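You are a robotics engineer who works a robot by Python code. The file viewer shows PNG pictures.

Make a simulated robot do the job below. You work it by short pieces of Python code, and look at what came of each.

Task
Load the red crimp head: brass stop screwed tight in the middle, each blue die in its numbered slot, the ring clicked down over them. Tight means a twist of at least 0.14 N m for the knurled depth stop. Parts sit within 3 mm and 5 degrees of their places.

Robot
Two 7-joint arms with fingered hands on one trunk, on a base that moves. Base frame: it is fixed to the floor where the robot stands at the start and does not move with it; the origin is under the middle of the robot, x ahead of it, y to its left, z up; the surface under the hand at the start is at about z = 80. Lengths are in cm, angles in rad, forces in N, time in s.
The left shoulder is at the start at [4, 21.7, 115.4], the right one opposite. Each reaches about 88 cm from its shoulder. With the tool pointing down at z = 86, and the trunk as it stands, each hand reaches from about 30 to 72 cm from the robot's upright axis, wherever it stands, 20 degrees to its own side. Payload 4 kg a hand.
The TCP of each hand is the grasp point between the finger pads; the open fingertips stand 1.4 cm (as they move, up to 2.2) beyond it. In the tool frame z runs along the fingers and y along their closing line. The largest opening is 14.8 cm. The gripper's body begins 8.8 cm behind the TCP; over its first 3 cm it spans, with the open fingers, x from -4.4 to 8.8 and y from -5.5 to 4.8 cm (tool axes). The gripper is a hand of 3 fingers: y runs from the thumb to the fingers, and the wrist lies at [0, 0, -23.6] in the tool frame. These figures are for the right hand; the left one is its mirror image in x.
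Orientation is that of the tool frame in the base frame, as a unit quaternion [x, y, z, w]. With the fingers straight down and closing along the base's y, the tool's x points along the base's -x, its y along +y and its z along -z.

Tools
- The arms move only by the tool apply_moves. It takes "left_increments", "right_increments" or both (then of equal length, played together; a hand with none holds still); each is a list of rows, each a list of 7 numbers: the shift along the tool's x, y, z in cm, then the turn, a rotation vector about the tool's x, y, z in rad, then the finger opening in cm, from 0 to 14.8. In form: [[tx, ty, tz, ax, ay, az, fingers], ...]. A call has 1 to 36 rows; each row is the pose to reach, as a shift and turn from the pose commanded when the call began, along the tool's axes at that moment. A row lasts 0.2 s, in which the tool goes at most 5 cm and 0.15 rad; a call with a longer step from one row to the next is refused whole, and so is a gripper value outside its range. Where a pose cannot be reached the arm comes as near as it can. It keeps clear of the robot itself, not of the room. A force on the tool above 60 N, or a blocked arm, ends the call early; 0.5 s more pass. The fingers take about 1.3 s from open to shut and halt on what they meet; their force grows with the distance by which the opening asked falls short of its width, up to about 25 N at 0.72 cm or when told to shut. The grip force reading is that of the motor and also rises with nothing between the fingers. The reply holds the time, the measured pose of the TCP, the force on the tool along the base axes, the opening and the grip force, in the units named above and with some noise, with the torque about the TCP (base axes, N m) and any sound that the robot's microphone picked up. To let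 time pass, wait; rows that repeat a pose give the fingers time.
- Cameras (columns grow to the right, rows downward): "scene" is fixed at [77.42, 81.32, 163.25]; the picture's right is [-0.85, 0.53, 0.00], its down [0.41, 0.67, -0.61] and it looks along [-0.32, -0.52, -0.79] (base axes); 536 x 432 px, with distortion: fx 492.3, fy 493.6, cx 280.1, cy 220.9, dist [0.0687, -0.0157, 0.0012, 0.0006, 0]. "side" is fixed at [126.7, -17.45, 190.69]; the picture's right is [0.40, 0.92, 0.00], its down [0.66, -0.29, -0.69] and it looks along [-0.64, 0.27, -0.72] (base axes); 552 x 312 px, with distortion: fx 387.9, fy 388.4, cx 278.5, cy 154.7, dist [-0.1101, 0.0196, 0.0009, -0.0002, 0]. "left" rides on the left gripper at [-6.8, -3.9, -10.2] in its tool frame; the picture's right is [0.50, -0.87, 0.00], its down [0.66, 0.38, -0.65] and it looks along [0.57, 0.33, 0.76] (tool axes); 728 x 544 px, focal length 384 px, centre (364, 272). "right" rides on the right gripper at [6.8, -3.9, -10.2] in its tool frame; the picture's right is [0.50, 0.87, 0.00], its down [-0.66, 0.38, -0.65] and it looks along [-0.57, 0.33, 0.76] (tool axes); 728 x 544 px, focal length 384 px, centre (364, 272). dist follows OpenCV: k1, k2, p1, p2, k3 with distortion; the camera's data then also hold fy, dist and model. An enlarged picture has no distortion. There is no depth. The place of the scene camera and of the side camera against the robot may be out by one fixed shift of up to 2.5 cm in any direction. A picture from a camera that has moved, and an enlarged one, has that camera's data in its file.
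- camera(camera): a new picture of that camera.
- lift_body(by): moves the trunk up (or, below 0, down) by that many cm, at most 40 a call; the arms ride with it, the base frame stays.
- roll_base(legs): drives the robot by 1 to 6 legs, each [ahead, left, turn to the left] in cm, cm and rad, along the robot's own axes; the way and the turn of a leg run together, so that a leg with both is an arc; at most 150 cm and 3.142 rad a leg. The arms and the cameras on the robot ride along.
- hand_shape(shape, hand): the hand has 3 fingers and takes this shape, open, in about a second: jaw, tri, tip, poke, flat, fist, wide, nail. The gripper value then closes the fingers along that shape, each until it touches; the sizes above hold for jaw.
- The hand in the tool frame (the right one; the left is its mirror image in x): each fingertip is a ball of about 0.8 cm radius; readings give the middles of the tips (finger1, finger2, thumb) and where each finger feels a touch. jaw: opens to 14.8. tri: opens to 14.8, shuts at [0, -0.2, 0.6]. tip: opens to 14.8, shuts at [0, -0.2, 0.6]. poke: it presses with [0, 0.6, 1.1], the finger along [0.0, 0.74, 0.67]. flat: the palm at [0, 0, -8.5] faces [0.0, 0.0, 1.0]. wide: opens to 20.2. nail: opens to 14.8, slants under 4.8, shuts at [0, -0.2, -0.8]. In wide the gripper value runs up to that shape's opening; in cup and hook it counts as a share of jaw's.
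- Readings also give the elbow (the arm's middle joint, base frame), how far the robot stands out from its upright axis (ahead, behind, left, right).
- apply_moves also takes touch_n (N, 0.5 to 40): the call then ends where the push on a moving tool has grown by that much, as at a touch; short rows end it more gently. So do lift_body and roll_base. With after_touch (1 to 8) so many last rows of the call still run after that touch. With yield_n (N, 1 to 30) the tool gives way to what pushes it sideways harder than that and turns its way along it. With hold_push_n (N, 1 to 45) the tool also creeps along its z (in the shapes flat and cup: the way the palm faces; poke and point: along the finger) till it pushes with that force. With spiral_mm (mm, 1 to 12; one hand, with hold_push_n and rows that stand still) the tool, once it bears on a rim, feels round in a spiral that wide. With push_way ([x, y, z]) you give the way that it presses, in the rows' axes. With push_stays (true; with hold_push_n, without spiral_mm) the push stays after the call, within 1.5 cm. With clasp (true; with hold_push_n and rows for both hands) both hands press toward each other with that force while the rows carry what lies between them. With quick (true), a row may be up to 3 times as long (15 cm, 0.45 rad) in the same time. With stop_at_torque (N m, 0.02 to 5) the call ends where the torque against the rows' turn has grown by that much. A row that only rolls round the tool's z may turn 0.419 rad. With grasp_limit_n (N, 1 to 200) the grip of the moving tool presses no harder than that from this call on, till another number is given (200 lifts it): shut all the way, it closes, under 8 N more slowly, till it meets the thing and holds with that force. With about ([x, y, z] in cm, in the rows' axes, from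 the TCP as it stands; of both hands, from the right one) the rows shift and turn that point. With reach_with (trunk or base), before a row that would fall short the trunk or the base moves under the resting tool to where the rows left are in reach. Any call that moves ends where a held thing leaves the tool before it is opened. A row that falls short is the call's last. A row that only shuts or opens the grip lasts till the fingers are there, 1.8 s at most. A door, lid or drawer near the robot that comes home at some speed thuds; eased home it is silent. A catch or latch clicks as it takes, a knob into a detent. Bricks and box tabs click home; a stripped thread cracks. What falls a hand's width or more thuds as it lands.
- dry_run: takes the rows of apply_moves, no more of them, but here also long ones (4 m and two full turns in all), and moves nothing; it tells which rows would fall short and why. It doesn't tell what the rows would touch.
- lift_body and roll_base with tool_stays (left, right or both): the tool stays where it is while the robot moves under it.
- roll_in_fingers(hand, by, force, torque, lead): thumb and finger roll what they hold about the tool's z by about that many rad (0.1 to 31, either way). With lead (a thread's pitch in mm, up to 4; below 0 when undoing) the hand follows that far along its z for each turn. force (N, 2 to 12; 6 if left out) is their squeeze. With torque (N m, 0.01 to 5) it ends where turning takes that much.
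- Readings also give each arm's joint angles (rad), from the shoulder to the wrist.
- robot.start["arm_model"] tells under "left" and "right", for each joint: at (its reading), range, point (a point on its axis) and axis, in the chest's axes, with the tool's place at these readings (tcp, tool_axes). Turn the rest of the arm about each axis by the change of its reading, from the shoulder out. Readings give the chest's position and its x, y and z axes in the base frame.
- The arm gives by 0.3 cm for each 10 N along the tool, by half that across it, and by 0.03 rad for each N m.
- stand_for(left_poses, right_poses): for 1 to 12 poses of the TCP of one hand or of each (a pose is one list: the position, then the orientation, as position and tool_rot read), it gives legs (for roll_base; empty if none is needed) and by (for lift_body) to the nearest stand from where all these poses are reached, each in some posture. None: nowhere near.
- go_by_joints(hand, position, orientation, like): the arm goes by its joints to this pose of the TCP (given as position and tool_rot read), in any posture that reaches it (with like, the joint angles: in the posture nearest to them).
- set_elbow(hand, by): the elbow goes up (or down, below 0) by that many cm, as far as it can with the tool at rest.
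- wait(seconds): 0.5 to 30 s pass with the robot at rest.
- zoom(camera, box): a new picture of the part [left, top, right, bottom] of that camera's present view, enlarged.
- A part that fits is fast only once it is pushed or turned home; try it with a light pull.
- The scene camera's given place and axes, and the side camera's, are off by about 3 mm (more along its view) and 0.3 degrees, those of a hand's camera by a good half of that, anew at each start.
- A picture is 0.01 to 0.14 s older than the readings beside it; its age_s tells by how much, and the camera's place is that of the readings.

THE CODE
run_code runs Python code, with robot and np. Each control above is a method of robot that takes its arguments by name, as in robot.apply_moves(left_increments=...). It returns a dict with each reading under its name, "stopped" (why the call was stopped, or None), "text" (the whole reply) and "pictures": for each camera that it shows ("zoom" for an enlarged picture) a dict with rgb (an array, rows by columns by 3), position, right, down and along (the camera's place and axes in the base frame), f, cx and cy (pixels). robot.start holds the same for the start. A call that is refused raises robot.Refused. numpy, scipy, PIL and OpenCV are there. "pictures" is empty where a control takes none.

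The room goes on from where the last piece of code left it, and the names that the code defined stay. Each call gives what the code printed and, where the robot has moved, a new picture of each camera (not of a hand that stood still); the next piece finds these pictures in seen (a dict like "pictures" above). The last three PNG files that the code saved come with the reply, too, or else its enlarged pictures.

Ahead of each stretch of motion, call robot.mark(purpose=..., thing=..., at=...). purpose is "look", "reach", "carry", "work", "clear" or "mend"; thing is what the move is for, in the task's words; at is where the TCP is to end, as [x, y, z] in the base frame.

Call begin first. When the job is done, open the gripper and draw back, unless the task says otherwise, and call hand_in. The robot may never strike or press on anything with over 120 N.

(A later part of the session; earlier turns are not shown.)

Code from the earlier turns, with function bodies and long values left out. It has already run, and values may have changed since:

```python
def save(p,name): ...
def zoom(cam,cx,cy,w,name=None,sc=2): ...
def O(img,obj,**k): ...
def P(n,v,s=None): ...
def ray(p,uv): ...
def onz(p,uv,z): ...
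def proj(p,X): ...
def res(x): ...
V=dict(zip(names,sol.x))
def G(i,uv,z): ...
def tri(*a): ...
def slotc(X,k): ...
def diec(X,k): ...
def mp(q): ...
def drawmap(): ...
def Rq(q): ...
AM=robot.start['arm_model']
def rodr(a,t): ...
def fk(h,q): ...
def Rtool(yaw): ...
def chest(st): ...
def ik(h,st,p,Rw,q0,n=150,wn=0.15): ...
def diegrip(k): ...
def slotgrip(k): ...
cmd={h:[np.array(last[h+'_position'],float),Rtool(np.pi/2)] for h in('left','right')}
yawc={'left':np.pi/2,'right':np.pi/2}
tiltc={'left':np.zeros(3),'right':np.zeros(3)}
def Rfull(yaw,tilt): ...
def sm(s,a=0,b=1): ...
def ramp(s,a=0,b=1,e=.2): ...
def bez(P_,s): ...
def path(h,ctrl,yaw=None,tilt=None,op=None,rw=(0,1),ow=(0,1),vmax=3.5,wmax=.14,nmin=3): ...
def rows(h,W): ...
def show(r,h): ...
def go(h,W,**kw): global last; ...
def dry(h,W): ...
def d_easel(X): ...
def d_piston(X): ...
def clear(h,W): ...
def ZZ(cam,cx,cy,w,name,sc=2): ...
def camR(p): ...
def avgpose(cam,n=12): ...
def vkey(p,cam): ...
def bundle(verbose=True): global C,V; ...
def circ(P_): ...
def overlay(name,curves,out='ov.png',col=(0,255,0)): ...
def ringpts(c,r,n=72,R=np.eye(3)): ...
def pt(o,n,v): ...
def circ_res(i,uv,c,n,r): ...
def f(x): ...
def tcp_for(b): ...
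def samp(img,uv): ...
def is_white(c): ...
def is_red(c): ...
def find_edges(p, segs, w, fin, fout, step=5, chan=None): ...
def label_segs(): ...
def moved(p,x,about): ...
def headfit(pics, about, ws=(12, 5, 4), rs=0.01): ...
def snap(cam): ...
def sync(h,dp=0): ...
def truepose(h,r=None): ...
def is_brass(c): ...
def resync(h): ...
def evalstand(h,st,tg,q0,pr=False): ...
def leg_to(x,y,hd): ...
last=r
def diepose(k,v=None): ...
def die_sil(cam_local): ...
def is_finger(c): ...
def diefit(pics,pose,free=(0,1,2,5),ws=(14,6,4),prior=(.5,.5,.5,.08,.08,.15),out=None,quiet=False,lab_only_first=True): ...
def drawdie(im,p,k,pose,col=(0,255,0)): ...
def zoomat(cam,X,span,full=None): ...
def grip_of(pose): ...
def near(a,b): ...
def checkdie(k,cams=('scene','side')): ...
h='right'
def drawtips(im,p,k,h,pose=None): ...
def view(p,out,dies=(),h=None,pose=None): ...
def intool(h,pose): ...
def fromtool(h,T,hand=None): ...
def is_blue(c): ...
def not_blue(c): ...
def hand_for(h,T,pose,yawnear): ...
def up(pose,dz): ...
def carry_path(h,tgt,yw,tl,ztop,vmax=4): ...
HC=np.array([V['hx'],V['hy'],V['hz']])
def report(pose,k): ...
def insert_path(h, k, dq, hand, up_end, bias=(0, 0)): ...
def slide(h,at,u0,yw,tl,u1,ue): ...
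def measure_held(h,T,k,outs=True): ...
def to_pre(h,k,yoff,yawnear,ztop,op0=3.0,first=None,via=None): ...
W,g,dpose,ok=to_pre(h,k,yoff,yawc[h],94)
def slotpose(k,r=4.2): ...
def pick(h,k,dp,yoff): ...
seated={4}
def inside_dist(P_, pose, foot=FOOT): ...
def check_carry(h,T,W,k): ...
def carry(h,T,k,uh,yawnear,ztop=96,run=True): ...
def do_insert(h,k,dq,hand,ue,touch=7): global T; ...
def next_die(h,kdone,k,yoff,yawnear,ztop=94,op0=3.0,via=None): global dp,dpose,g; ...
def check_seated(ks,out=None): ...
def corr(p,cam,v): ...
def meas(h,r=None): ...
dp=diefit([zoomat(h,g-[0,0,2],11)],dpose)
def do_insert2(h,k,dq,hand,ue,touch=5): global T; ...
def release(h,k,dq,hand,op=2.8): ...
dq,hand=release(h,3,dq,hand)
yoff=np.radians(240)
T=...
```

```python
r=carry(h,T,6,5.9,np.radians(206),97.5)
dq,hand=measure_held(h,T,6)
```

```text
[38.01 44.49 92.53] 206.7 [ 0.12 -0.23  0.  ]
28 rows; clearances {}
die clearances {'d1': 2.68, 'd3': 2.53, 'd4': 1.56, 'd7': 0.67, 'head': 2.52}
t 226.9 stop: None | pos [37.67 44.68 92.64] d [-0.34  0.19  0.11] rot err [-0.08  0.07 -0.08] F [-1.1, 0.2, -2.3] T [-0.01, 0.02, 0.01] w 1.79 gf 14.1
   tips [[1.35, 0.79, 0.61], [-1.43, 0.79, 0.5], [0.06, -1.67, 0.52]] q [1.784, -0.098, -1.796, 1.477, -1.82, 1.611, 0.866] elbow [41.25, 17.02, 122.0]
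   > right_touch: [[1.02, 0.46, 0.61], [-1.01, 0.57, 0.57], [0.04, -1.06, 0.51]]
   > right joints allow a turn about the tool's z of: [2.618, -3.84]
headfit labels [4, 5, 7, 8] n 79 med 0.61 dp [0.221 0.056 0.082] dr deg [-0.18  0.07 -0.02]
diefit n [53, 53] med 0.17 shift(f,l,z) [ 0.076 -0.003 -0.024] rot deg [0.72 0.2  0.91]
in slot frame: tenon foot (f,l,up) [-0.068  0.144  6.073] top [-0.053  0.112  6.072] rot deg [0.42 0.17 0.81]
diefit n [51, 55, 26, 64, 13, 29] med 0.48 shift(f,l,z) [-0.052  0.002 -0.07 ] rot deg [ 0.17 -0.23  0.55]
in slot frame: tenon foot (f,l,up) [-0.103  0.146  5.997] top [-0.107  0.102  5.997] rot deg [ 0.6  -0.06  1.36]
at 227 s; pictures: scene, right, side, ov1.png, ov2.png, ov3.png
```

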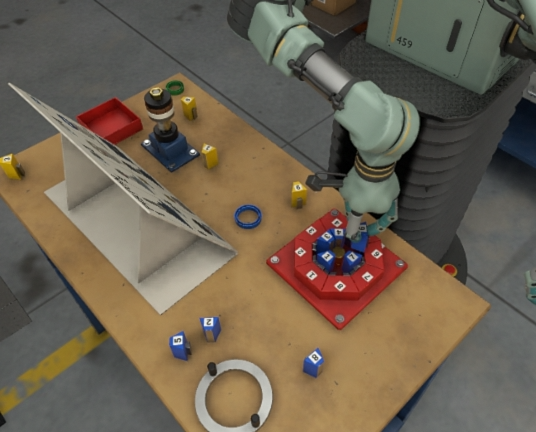

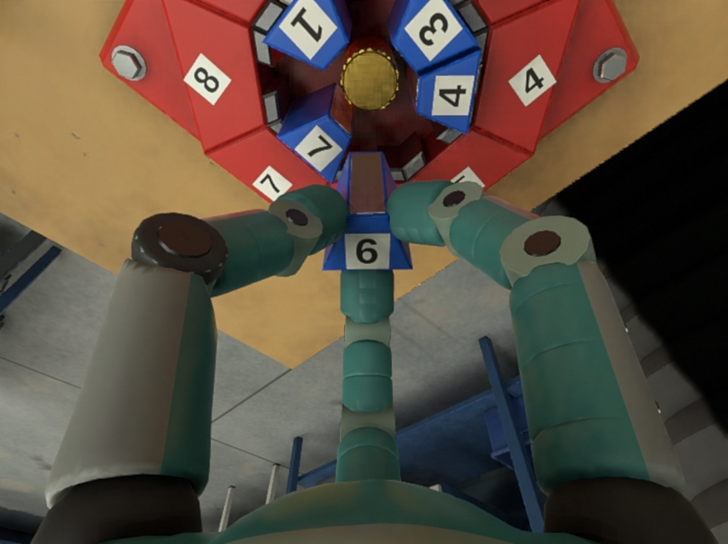

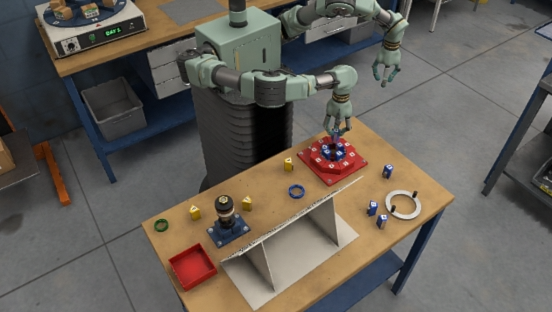

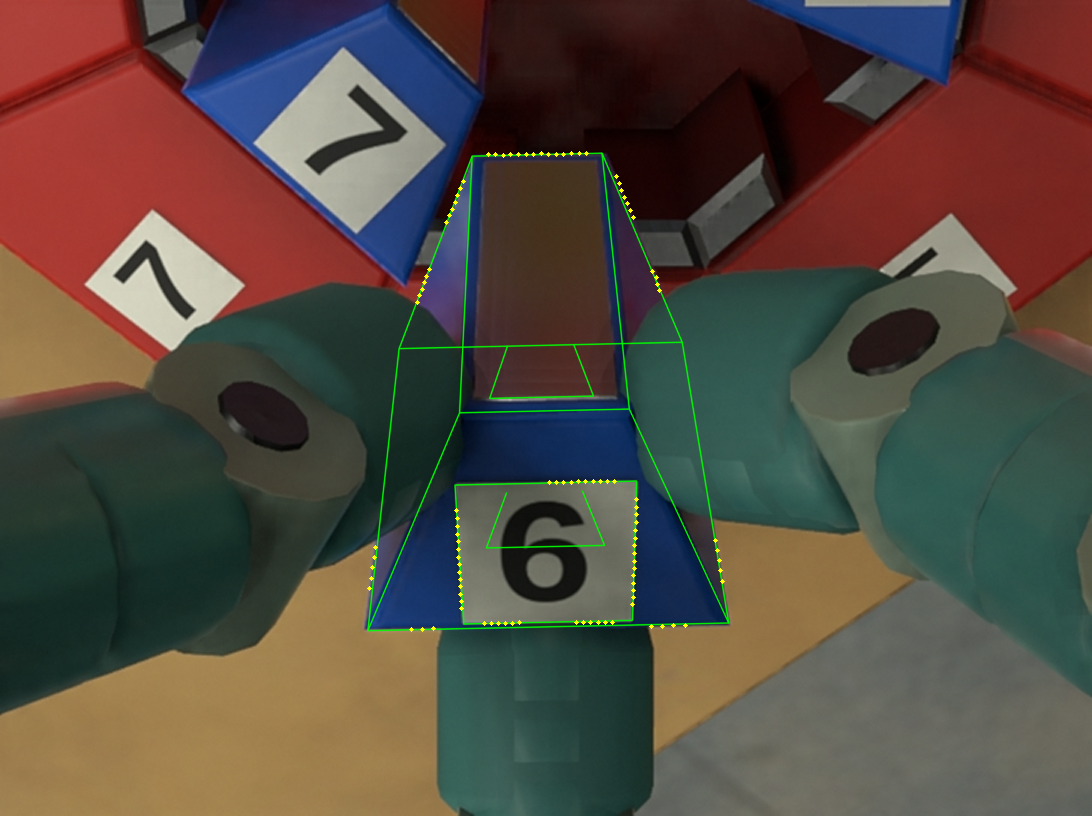

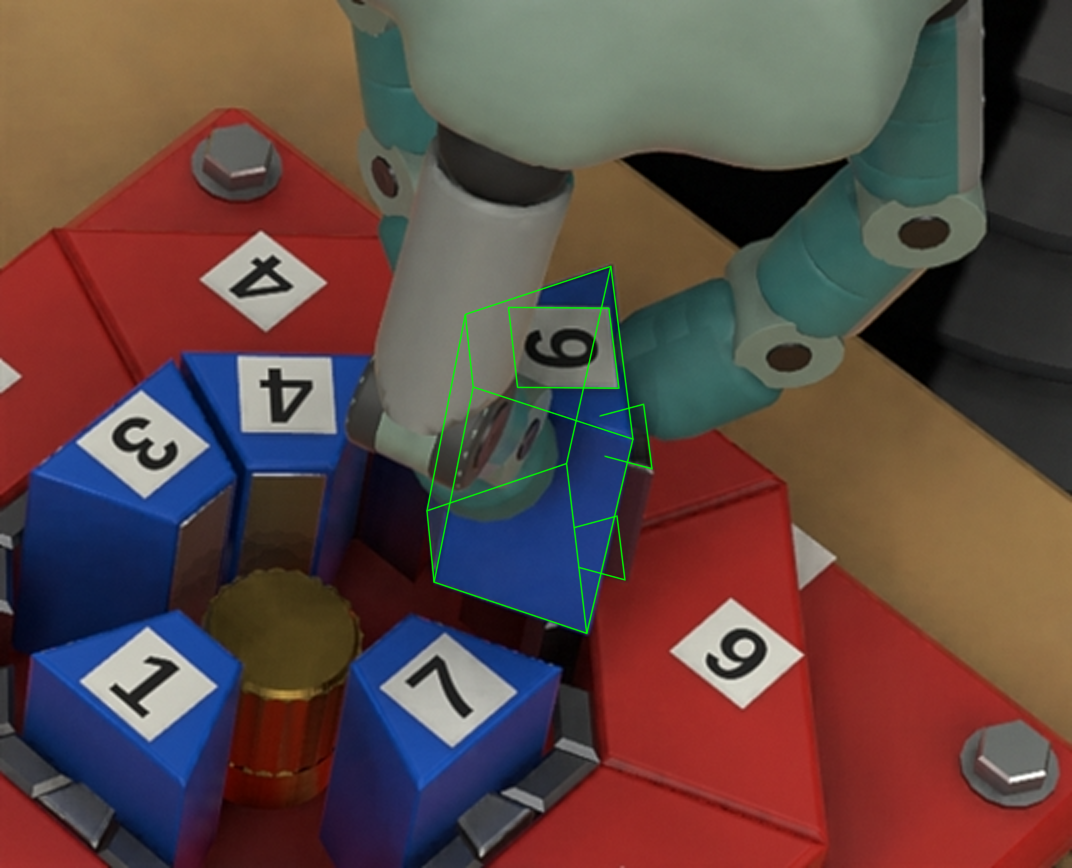

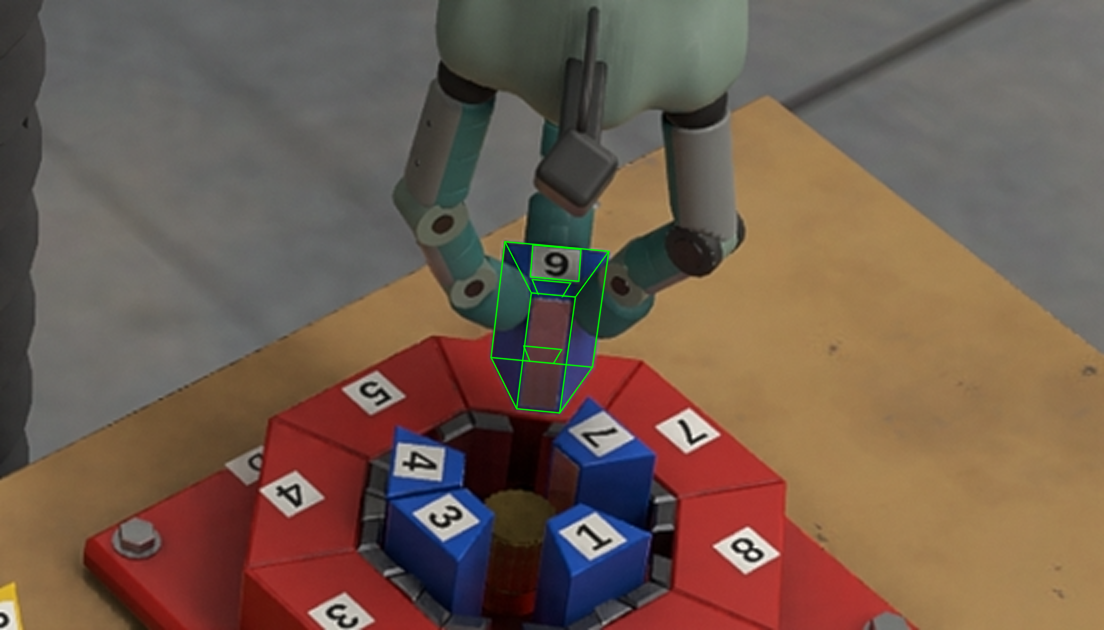

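```python
def in_slot(dq,k,umax):
    R0,t0=slotpose(k);e=R0.T@(dq[1]-t0);return abs(e[0])<.25 and abs(e[1])<.15 and e[2]<umax
r=do_insert2(h,6,dq,hand,1.55)
dq,hand=measure_held(h,T,6)
if not r['stopped'] and in_slot(dq,6,1.75):dq,hand=release(h,6,dq,hand)
```

```text
t 230.7 stop: None | pos [37.71 44.47 88.28] d [-0.26 -0.06  0.03] rot err [-0.17  0.01 -0.17] F [0.5, 0.4, -2.8] T [0.03, 0.03, -0.04] w 1.79 gf 13.6
   tips [[1.35, 0.79, 0.61], [-1.43, 0.79, 0.5], [0.06, -1.67, 0.52]] q [1.707, -0.108, -1.841, 1.468, -1.862, 1.56, 0.916] elbow [41.44, 17.63, 119.16]
   > right_touch: [[0.91, 0.46, 0.54], [-1.03, 0.66, 0.48], [0.1, -1.12, 0.48]]
   > right joints allow a turn about the tool's z of: [2.618, -3.84]
headfit labels [4, 8] n 66 med 0.41 dp [-0.047  0.069  0.123] dr deg [-0.84 -1.26 -0.07]
diefit n [56, 22] med 0.21 shift(f,l,z) [-0.025 -0.002  0.01 ] rot deg [ 0.65  0.66 -0.46]
in slot frame: tenon foot (f,l,up) [0.009 0.013 1.587] top [-0.071 -0.06   1.591] rot deg [ 0.79 -0.91 -0.6 ]
diefit n [56, 25, 26, 26, 10, 11] med 0.41 shift(f,l,z) [ 0.037 -0.004  0.045] rot deg [-0.89 -0.28  0.54]
in slot frame: tenon foot (f,l,up) [ 0.067 -0.076  1.625] top [-0.037 -0.067  1.631] rot deg [-0.1  -1.2  -0.07]
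t 231.9 stop: None | pos [37.78 44.51 88.35] d [-0.19 -0.02  0.1 ] rot err [-0.05  0.21 -0.18] F [-0.5, 0.4, 0.6] T [0.01, 0.02, -0.02] w 2.89 gf 0.0
   tips [[1.88, 1.13, 0.52], [-1.76, 1.11, 0.6], [-0.02, -2.19, 0.53]] q [1.709, -0.108, -1.84, 1.464, -1.861, 1.562, 0.913] elbow [41.44, 17.63, 119.16]
   > right joints allow a turn about the tool's z of: [2.618, -3.84]
headfit labels [4, 6, 8] n 74 med 0.67 dp [ 0.11  -0.153  0.103] dr deg [ 0.07  0.17 -0.07]
diefit n [56, 50] med 0.38 shift(f,l,z) [-0.393 -0.048 -0.823] rot deg [-0.18  3.75  0.16]
in slot frame: tenon foot (f,l,up) [-0.825 -0.011 -0.485] top [-0.333  0.008 -0.544] rot deg [-0.2   5.67  0.16]
diefit n [56, 50, 11, 5] med 0.39 shift(f,l,z) [ 0.017 -0.002  0.03 ] rot deg [-0.07 -0.14  0.09]
in slot frame: tenon foot (f,l,up) [-0.795 -0.02  -0.461] top [-0.315  0.005 -0.518] rot deg [-0.27  5.53  0.26]
at 232 s; pictures: scene, right, side, ov1.png, ov2.png, ov3.png
```

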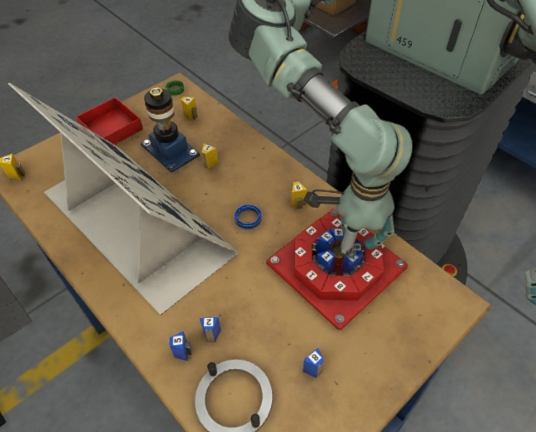

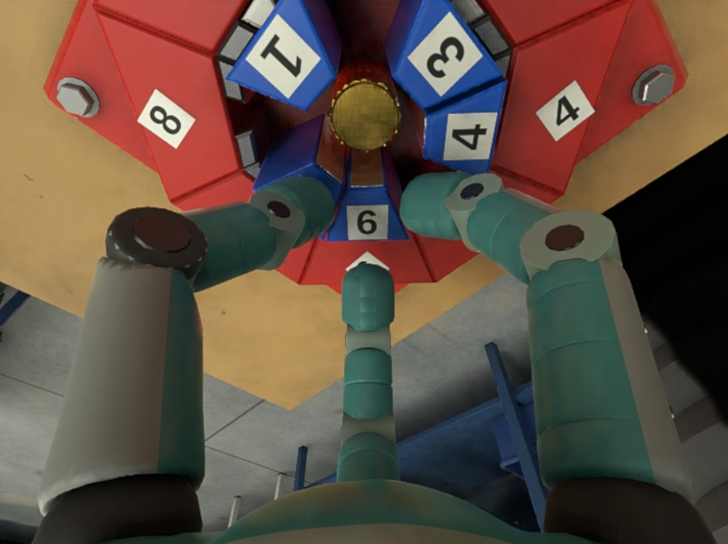

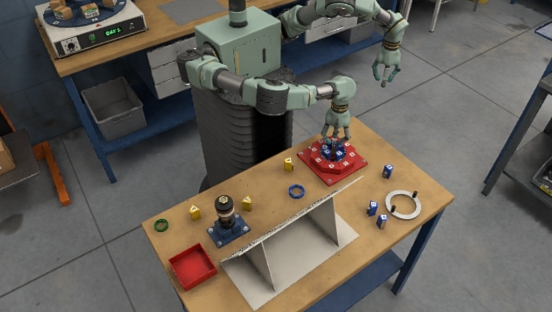

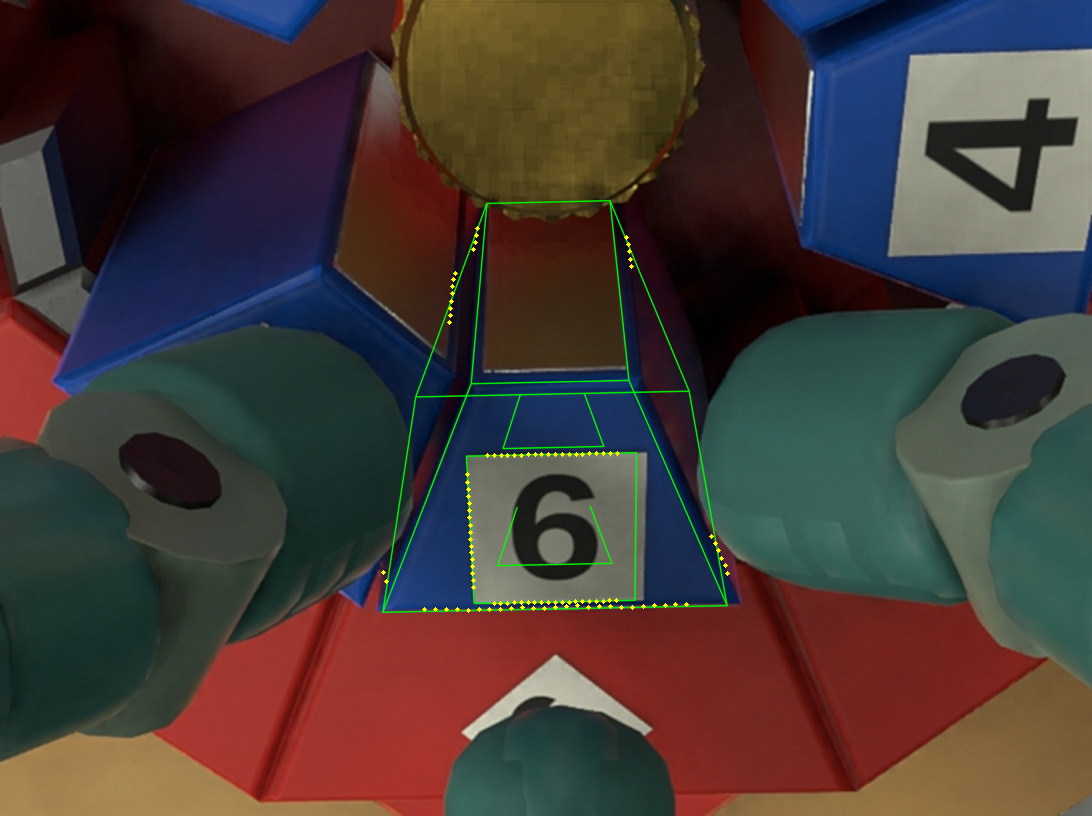

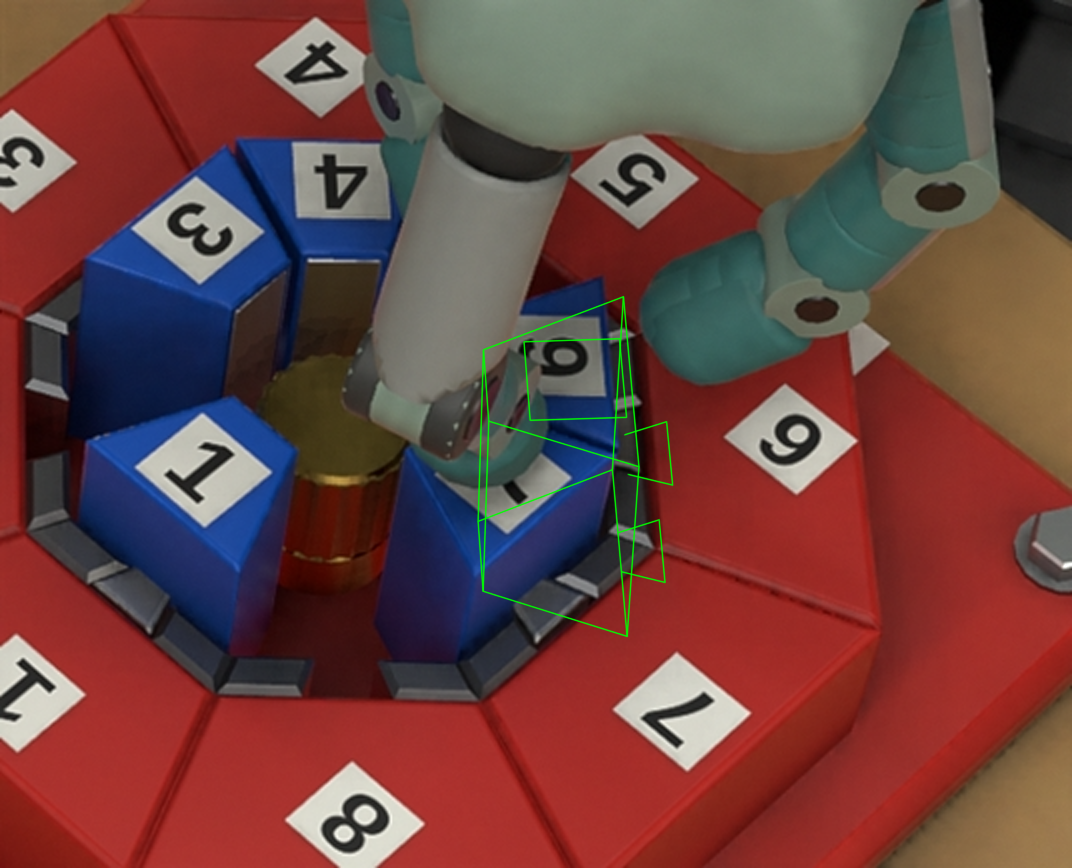

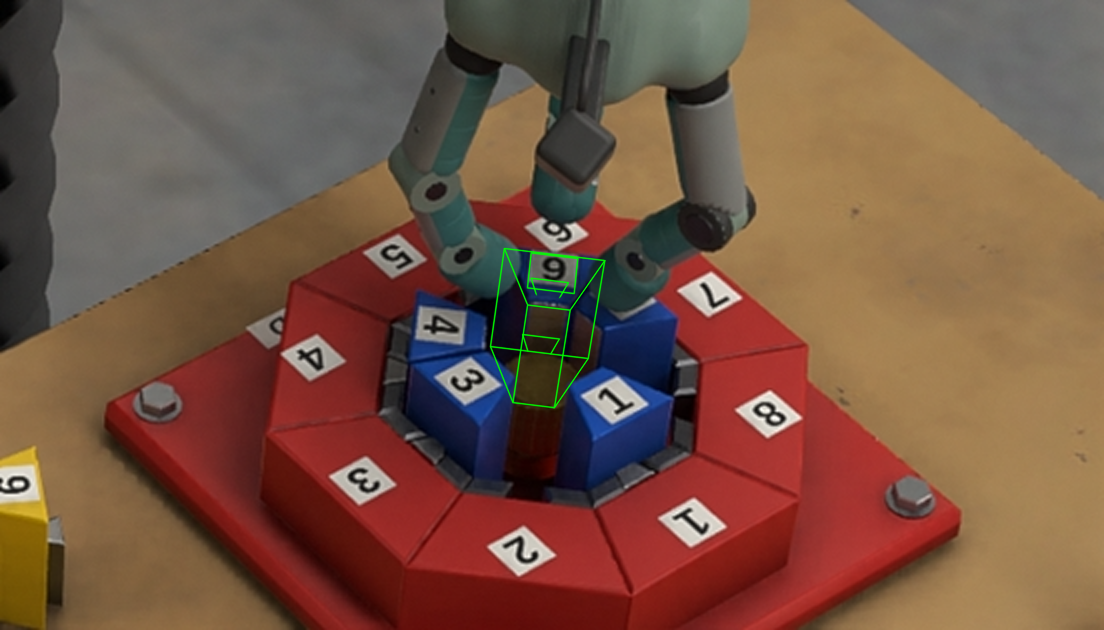

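```python
check_seated([6,7,4])
qL=np.array(last['left_joint angles']);print(qL)
tg={f'd{k}':diegrip(k)[0] for k in(5,8)};tg['d5h']=diegrip(5)[0]+[0,0,10];tg['ring']=np.array([70.15,55.05,81.7]);tg.update({f's{k}':slotgrip(k)[0]+[0,0,1.5] for k in(5,2,8)});tg['s5h']=slotgrip(5)[0]+[0,0,9];tg['hr']=np.r_[HC[:2],86]
for hd in(-.4,-.5,-.6,-.75):
    for y in(20,25,30,35):
        x=(34.15-30.8-.204*y)/.979
        print(hd,(round(x,1),y),round(evalstand('left',(x,y,hd,114.7),tg,qL),2),end=' | ')
    print()
evalstand('left',(-2,25,-.5,114.7),tg,qL,True)
```

```text
6 in slot frame: tenon foot (f,l,up) [-0.002 -0.084  0.022] top [ 0.079 -0.01   0.015] rot deg [-0.87  0.93 -0.17]
7 in slot frame: tenon foot (f,l,up) [0.071 0.018 0.022] top [0.066 0.009 0.022] rot deg [ 0.13 -0.06  0.48]
4 in slot frame: tenon foot (f,l,up) [-0.086  0.059  0.015] top [-0.01   0.013  0.008] rot deg [0.6  0.86 0.86]
[ 2.293 -0.129  2.173  1.929  0.637  1.134 -0.517]
-0.4 (-0.7, 20) -7.04 | -0.4 (-1.8, 25) -12.35 | -0.4 (-2.8, 30) -17.27 | -0.4 (-3.9, 35) -21.58 | 
-0.5 (-0.7, 20) -3.29 | -0.5 (-1.8, 25) -8.25 | -0.5 (-2.8, 30) -12.96 | -0.5 (-3.9, 35) -17.85 | 
-0.6 (-0.7, 20) -5.44 | -0.6 (-1.8, 25) -5.23 | -0.6 (-2.8, 30) -8.85 | -0.6 (-3.9, 35) -13.65 | 
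-0.75 (-0.7, 20) -7.55 | -0.75 (-1.8, 25) -8.56 | -0.75 (-2.8, 30) -7.31 | -0.75 (-3.9, 35) -7.15 | 
   d5 [ 1.46  0.22  1.58  0.68  1.08  1.81 -2.55] 0.0 elbow [ 48.  35. 111.]
   d8 [1.72 0.19 1.93 1.69 1.06 1.39 2.98] 0.0 elbow [ 47.  34. 119.]
   d5h [ 1.66  0.22  1.63  0.7   0.82  1.94 -2.62] 0.0 elbow [ 48.  35. 118.]
   ring [ 1.39  0.32  1.65  0.91  1.15  1.75 -2.85] 0.0 elbow [ 48.  39. 109.]
   s5 [ 2.44  0.29  2.57  2.51 -0.35 -0.2  -1.13] 6.25 elbow [ 39.  41. 140.]
   s2 [ 2.44  0.28  2.57  2.37  0.85  0.06 -2.42] 8.02 elbow [ 39.  41. 140.]
   s8 [ 2.48  0.4   2.57  2.38  0.49  0.02 -2.18] 4.02 elbow [ 39.  45. 139.]
   s5h [ 2.31 -0.28  2.18  2.51  1.12  0.95  3.  ] 1.38 elbow [ 32.  22. 138.]
   hr [ 2.4   0.36  2.57  2.45 -0.11 -0.13 -1.42] 7.43 elbow [ 40.  43. 138.]
at 232 s; pictures: 384_zoom.png, 386_zoom.png
```

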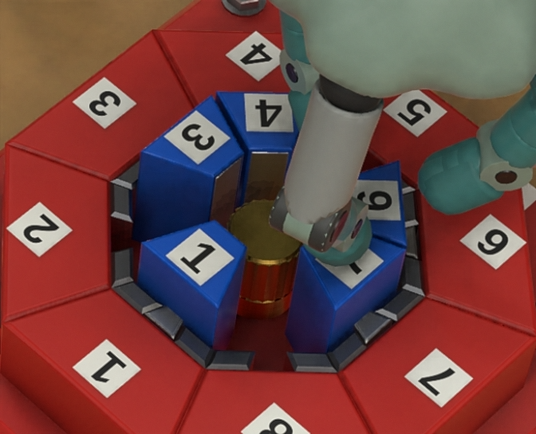

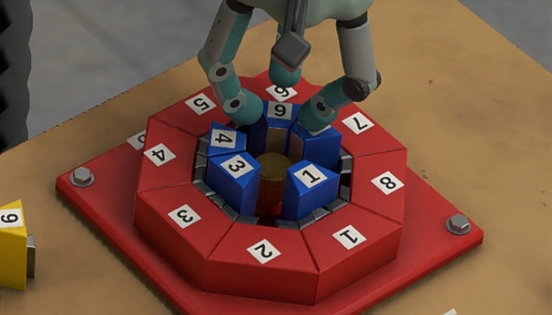

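```python
rgL=np.array(AM['left']['range'])
seedL=np.array([1.6,.3,1.8,2.0,1.2,1.6,0])
def evalL(st,pr=False):
    worst=9;fe=99
    for n,p in tg.items():
        q,e,pp=ik('left',st,p,Rtool(np.pi/2),seedL,n=50,wn=.1);m=min((q[:6]-rgL[:6,0]).min(),(rgL[:6,1]-q[:6]).min())-e
        if n in('d5','ring','d5h'):m=min(m,q[3]-.5)
        d=d_easel(np.linspace(pp[3],pp[5],30)).min();fe=min(fe,d);worst=min(worst,m)
        if pr:print('  ',n,q.round(2),round(e,2),'elbow',pp[3].round(0),'easel',d.round(1))
    return round(worst,2),round(fe,1)
for z in(114.7,120):
  print('z',z)
  for hd in(-.45,-.55,-.65,-.8):
    for y in(6,10,14,18):
        x=(34.15-31-.204*y)/.979
        print(hd,(round(x,1),y),evalL((x,y,hd,z)),end=' | ')
    print()
```

```text
z 114.7
-0.45 (2.0, 6) (np.float64(-0.1), np.float64(6.5)) | -0.45 (1.1, 10) (np.float64(0.03), np.float64(6.8)) | -0.45 (0.3, 14) (np.float64(-0.28), np.float64(7.2)) | -0.45 (-0.5, 18) (np.float64(-0.82), np.float64(7.8)) | 
-0.55 (2.0, 6) (np.float64(0.06), np.float64(5.6)) | -0.55 (1.1, 10) (np.float64(0.01), np.float64(5.9)) | -0.55 (0.3, 14) (np.float64(-1.26), np.float64(6.3)) | -0.55 (-0.5, 18) (np.float64(-2.11), np.float64(6.9)) | 
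-0.65 (2.0, 6) (np.float64(0.08), np.float64(4.9)) | -0.65 (1.1, 10) (np.float64(-0.02), np.float64(5.2)) | -0.65 (0.3, 14) (np.float64(-1.87), np.float64(5.6)) | -0.65 (-0.5, 18) (np.float64(-3.07), np.float64(6.1)) | 
-0.8 (2.0, 6) (np.float64(0.11), np.float64(4.1)) | -0.8 (1.1, 10) (np.float64(0.01), np.float64(4.3)) | -0.8 (0.3, 14) (np.float64(-2.0), np.float64(4.7)) | -0.8 (-0.5, 18) (np.float64(-3.78), np.float64(5.2)) | 
z 120
-0.45 (2.0, 6) (np.float64(-0.38), np.float64(7.2)) | -0.45 (1.1, 10) (np.float64(-0.08), np.float64(7.4)) | -0.45 (0.3, 14) (np.float64(-0.46), np.float64(7.8)) | -0.45 (-0.5, 18) (np.float64(-0.99), np.float64(8.3)) | 
-0.55 (2.0, 6) (np.float64(-0.22), np.float64(6.3)) | -0.55 (1.1, 10) (np.float64(0.0), np.float64(6.5)) | -0.55 (0.3, 14) (np.float64(-1.44), np.float64(6.9)) | -0.55 (-0.5, 18) (np.float64(-2.27), np.float64(7.4)) | 
-0.65 (2.0, 6) (np.float64(-0.05), np.float64(5.5)) | -0.65 (1.1, 10) (np.float64(-0.21), np.float64(5.8)) | -0.65 (0.3, 14) (np.float64(-2.05), np.float64(6.2)) | -0.65 (-0.5, 18) (np.float64(-3.23), np.float64(6.7)) | 
-0.8 (2.0, 6) (np.float64(-0.01), np.float64(4.7)) | -0.8 (1.1, 10) (np.float64(0.01), np.float64(4.9)) | -0.8 (0.3, 14) (np.float64(-2.18), np.float64(5.3)) | -0.8 (-0.5, 18) (np.float64(-3.94), np.float64(5.7)) |
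at 232 s; pictures: none, as the robot has not moved
```

```python
seated.add(6)
print(evalL((1.75,6.9,-.55,114.7),True))
cmd[h][0]=meas(h)[0];p0=cmd[h][0]
robot.mark(purpose='clear',thing='blue die 6',at=[float(p0[0]),float(p0[1]),103.])
r=go(h,path(h,[np.r_[p0[:2],103.]],tilt=[0,0,0],vmax=3.5))
check_seated([1,3,4,6,7],'ov2.png')
lg=leg_to(1.75,6.9,-.55);print(lg)
# where the base and the riding hands go on this arc
x0,y0,h0=last['robot x, y, heading'];rel={a:rodr([0,0,1],-h0)@(np.array(last[a+'_position'])-[x0,y0,0]) for a in('left','right')}
for s in np.linspace(.1,1,10):
    th=lg[2]*s;Vm=np.array([[np.sin(th),-(1-np.cos(th))],[1-np.cos(th),np.sin(th)]])/th;b=np.r_[[x0,y0]+rodr([0,0,1],h0)[:2,:2]@Vm@(np.array(lg[:2])*s),0]
    P_={a:b+rodr([0,0,1],h0+th)@rel[a] for a in rel}
    print(b[:2].round(1),'table',round(34.15-b[:2]@[.979,.204],1),P_['left'].round(0),d_easel([P_['left'],P_['left']+[0,0,4.5]]).round(1),P_['right'].round(0))
```

```text
d5 [ 1.34  0.53  1.43  0.82  1.24  1.98 -3.  ] 0.0 elbow [ 52.  26. 108.] easel 5.6
   d8 [1.37 0.66 1.66 1.41 1.11 1.92 2.57] 0.0 elbow [ 52.  30. 109.] easel 17.0
   d5h [ 1.57  0.53  1.39  0.83  0.97  2.11 -3.1 ] 0.0 elbow [ 53.  25. 115.] easel 12.2
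   ring [ 1.2   0.8   1.49  0.6   1.39  1.89 -3.03] 0.0 elbow [ 50.  36. 107.] easel 15.1
   s5 [1.54 0.35 1.71 2.45 1.11 1.82 1.88] 0.0 elbow [ 53.  19. 114.] easel 21.4
   s2 [1.52 0.23 1.68 2.31 1.08 1.86 2.12] 0.0 elbow [ 52.  15. 113.] easel 22.5
   s8 [1.52 0.37 1.68 2.24 1.07 1.85 2.06] 0.0 elbow [ 53.  20. 113.] easel 20.9
   s5h [1.71 0.34 1.44 2.45 0.84 1.84 1.89] 0.0 elbow [ 52.  19. 120.] easel 25.0
   hr [1.48 0.31 1.75 2.34 1.15 1.84 2.01] 0.0 elbow [ 52.  18. 111.] easel 20.8
(np.float64(0.06), np.float64(5.6))
t 233.6 stop: None | pos [ 37.47  44.56 102.8 ] d [-0.44 -0.09 -0.2 ] rot err [ 0.1  -0.06 -0.11] F [-0.1, -0.3, 0.1] T [0.01, 0.05, 0.0] w 2.6 gf 0.0
   tips [[1.88, 1.13, 0.52], [-1.98, 1.14, 0.6], [0.01, -2.22, 0.61]] q [1.969, -0.093, -1.717, 1.415, -1.7, 1.758, 0.756] elbow [39.01, 16.57, 128.45]
   > right joints allow a turn about the tool's z of: [2.269, -3.665]
1 in slot frame: tenon foot (f,l,up) [ 0.076  0.028 -0.016] top [ 0.028  0.027 -0.013] rot deg [-0.05 -0.55 -1.01]
3 in slot frame: tenon foot (f,l,up) [ 0.076 -0.082  0.017] top [ 0.085 -0.043  0.016] rot deg [-0.42  0.11  0.3 ]
4 in slot frame: tenon foot (f,l,up) [-0.082  0.071  0.01 ] top [-0.011  0.02   0.005] rot deg [0.63 0.8  0.62]
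6 in slot frame: tenon foot (f,l,up) [-0.051 -0.084  0.046] top [0.087 0.    0.034] rot deg [-1.01  1.57 -0.57]
7 in slot frame: tenon foot (f,l,up) [ 0.096 -0.01   0.004] top [ 0.079 -0.003  0.005] rot deg [-0.05 -0.19  0.42]
[4.356940585847407, -13.59479260180693, -0.8380000000000001]
[ 0.  19.3] table 30.2 [ 31.  69. 100.] [49.5 50.6] [ 40.  40. 103.]
[ 0.7 18.1] table 29.8 [ 35.  65. 100.] [43.6 44.7] [ 43.  35. 103.]
[ 1.2 16.7] table 29.5 [ 40.  61. 100.] [37.6 38.7] [ 44.  30. 103.]
[ 1.7 15.4] table 29.4 [ 44.  56. 100.] [31.6 32.7] [ 46.  25. 103.]
[ 2. 14.] table 29.4 [ 47.  51. 100.] [25.6 26.8] [ 47.  20. 103.]
[ 2.2 12.6] table 29.5 [ 51.  46. 100.] [19.7 21.1] [ 47.  15. 103.]
[ 2.2 11.1] table 29.7 [ 53.  40. 100.] [14.3 16. ] [ 48.  10. 103.]
[2.2 9.7] table 30.0 [ 55.  34. 100.] [10.2 12.2] [ 47.   5. 103.]
[2.  8.3] table 30.5 [ 57.  28. 100.] [ 9.  11.2] [ 47.  -1. 103.]
[1.7 6.9] table 31.0 [ 58.  22. 100.] [ 9.2 11.4] [ 45.  -6. 103.]
at 234 s; pictures: scene, right, side, ov2.png
```

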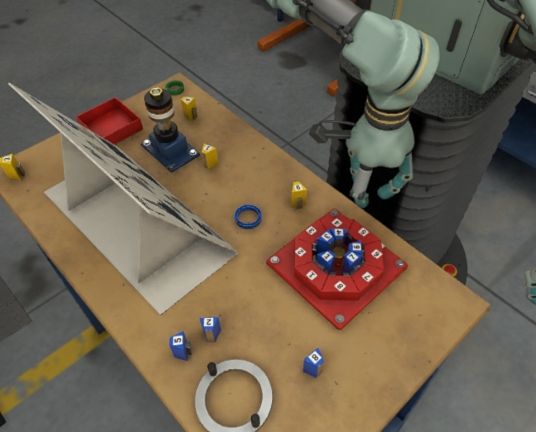

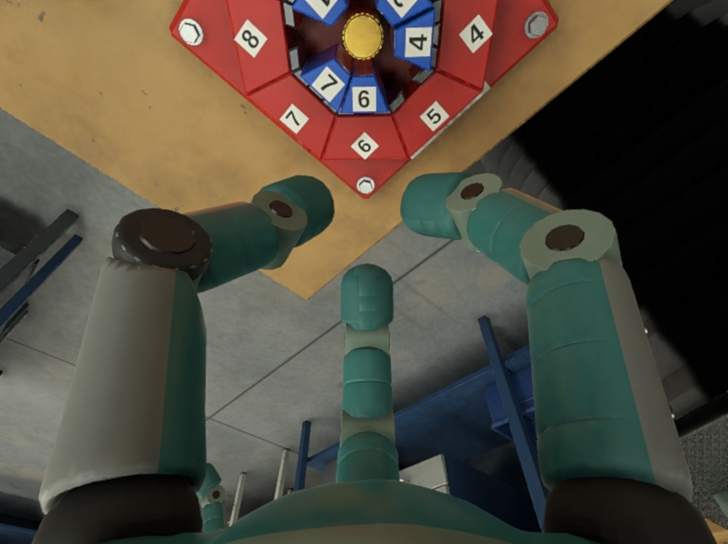

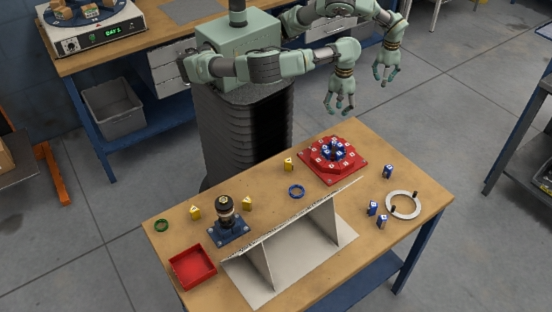

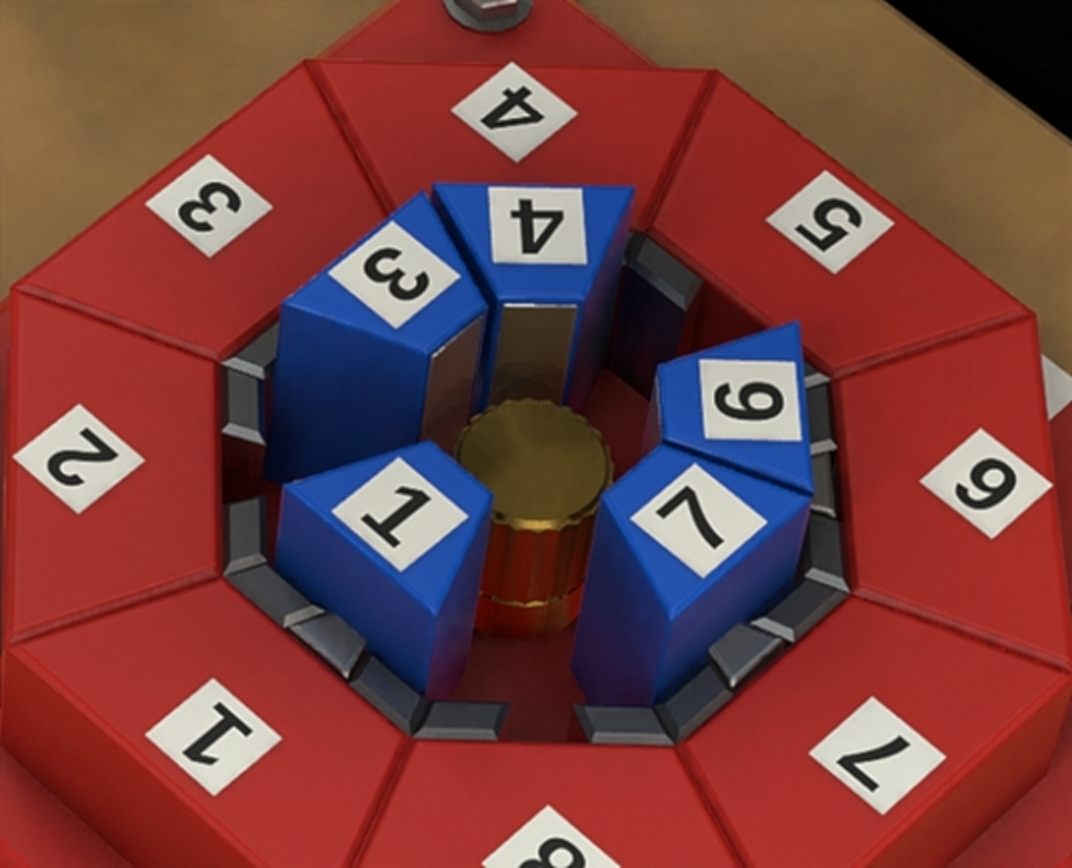

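```python
robot.mark(purpose='reach',thing='blue die 5',at=[float(v) for v in diegrip(5)[0]])
r=robot.roll_base(legs=[lg]);last=r;h='left'
resync('right');resync('left');show(r,'left');print(r['robot x, y, heading'],r['right_position'],r['chest position'],np.degrees(yawc['left']),np.degrees(tiltc['left']))
```

```text
t 236.3 stop: None | pos [58.21 22.61 99.75] d [ 0.12 -0.01 -0.15] rot err [0. 0. 0.] F [0.6, -0.5, -0.2] T [-0.03, -0.01, -0.02] w 3.38 gf 0.1
   tips [[-2.1, 1.24, 0.55], [2.18, 1.17, 0.58], [0.01, -2.38, 0.62]] q [2.293, -0.129, 2.173, 1.927, 0.637, 1.134, -0.517] elbow [39.13, 6.53, 137.73]
[1.26, 7.05, -0.547] [45.2, -5.57, 102.8] [2.06, 6.98, 114.95] -144.66751989366065 [ 0.04575956 -0.41078329 -0.00063182]
at 236 s; pictures: scene, right, left, side
```

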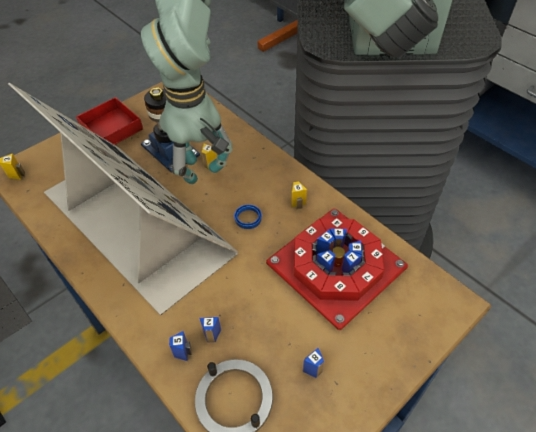

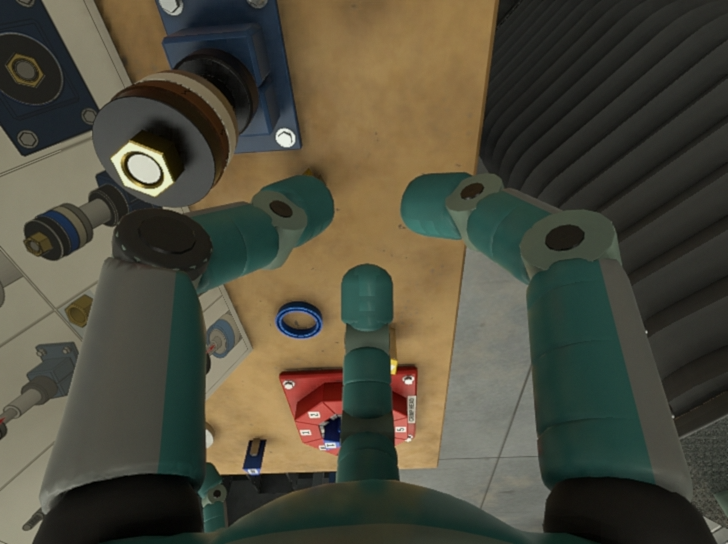

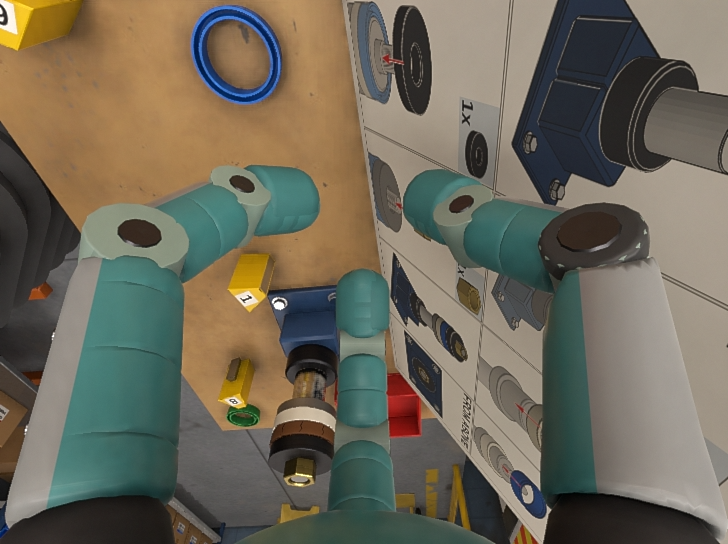

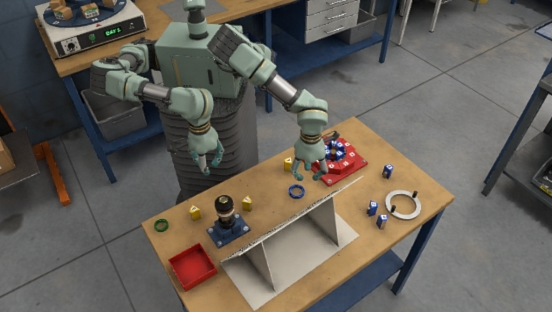

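```python
k=5;yoff=np.radians(-120);dpose=checkdie(5);g,t=grip_of(dpose);yw=near(t+yoff,yawc[h]);pre=g+[0,0,4.5]
cmd[h][0]=meas(h)[0]
W=path(h,[[56,36,100],[58,50,102],[74,47,101],pre+[0,.5,5],pre],yaw=yw,tilt=[0,0,0],op=3.6,vmax=3.5)
clear(h,W);clear(h,[(g,yw,np.zeros(3),3.6)])
z3=np.zeros(3)
d=robot.dry_run(left_increments=rows(h,W+[(g,yw,z3,3.6),(g+[0,0,11],yw,z3,0),(slotgrip(5)[0]+[0,0,10],yw+.63,z3,0),(slotgrip(5)[0]+[0,0,1.5],yw+.63,z3,0),(slotgrip(5)[0]+[0,0,8],yw+.63,z3,0),(np.array([70.15,55.05,90]),-1.,z3,0),(np.array([70.15,55.05,81.5]),-1.,z3,0)]));print(d['text'][:900]);print([k_ for k_ in d.keys()])
```

```text
diefit n [50, 98, 16, 57] med 0.41 shift(f,l,z) [ 0.013 -0.004 -0.003] rot deg [ 0.    0.   -0.49]
22 rows; clearances {('fing', 'easel'): (4.9, 4), ('palm', 'easel'): (5.4, 21), ('wrist', 'easel'): (4.7, 21)}
1 rows; clearances {('wrist', 'easel'): (4.2, 0)}
every row is in reach
left fingertips at the last pose, as now bent (base frame): [[69.0, 52.8, 80.9], [72.5, 55.0, 80.8], [68.8, 56.9, 80.9]]
['stopped', 'text', 'every row is in reach', 'left fingertips at the last pose, as now bent (base frame)', 'pictures']
at 236 s; pictures: scene, side, 399_zoom.png, 401_zoom.png
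```

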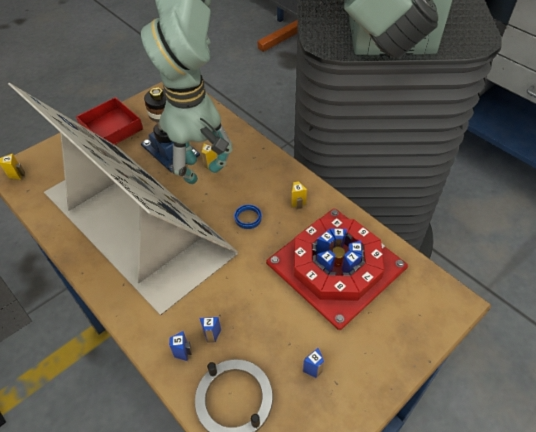

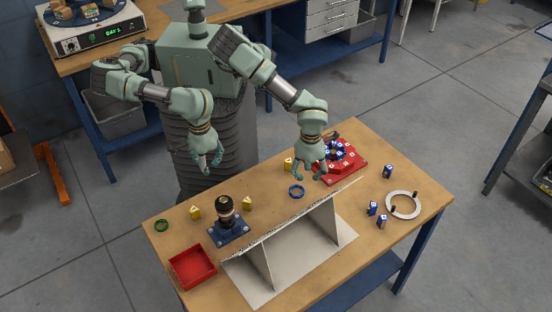

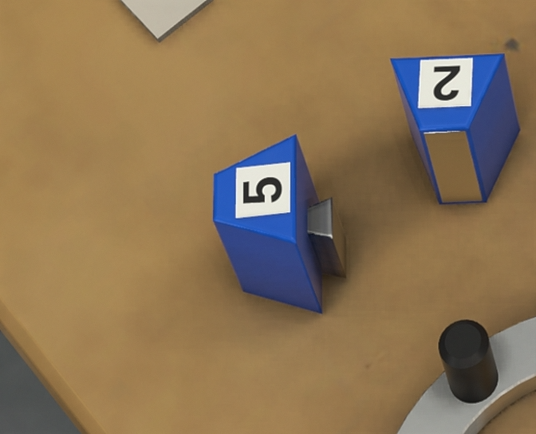

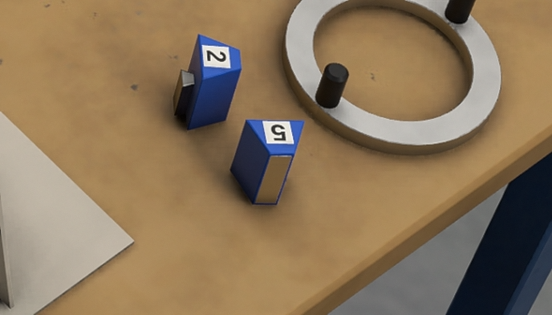

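```python
robot.mark(purpose='reach',thing='blue die 5',at=[float(v) for v in g])
r=go(h,W)
dp=diefit([zoomat(h,g-[0,0,2],11)],dpose,out='ov1.png');checkdie(5);checkdie(2)
el=np.array(r['left_elbow']);wr=meas(h)[0]+[0,0,23.6]
print('forearm axis to easel now',d_easel(np.linspace(el,wr,40)).min(),'at the grip',d_easel(np.linspace(el-[0,0,3],wr-[0,0,4.5],40)).min())
view(corr(zoom('scene',160,230,220),'scene',V),'ov2.png');view(corr(zoom('side',365,150,170),'side',V),'ov3.png')
```

```text
t 241.6 stop: None | pos [74.18 43.04 89.74] d [-0.04 -0.22 -0.06] rot err [0.   0.   0.08] F [-0.7, 0.8, -0.6] T [0.05, -0.03, 0.01] w 3.63 gf 0.0
   tips [[-2.17, 1.35, 0.52], [2.27, 1.28, 0.61], [-0.04, -2.57, 0.62]] q [1.876, 0.585, 2.169, 0.888, 0.442, 1.412, -0.496] elbow [51.84, 27.65, 122.39]
   > left joints allow a turn about the tool's z of: [2.793, -3.84]
diefit n [69, 118] med 0.29 shift(f,l,z) [-0.193  0.099  0.117] rot deg [0.   0.   0.29]
diefit n [37, 71, 14, 50] med 0.3 shift(f,l,z) [ 0.02  -0.001 -0.007] rot deg [ 0.    0.   -0.06]
diefit n [39, 80, 12, 31] med 0.36 shift(f,l,z) [ 0.003 -0.002 -0.022] rot deg [0.   0.   0.13]
forearm axis to easel now 10.819186502893775 at the grip 7.79180328929859
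at 242 s; pictures: scene, left, side, ov1.png, ov2.png, ov3.png
```

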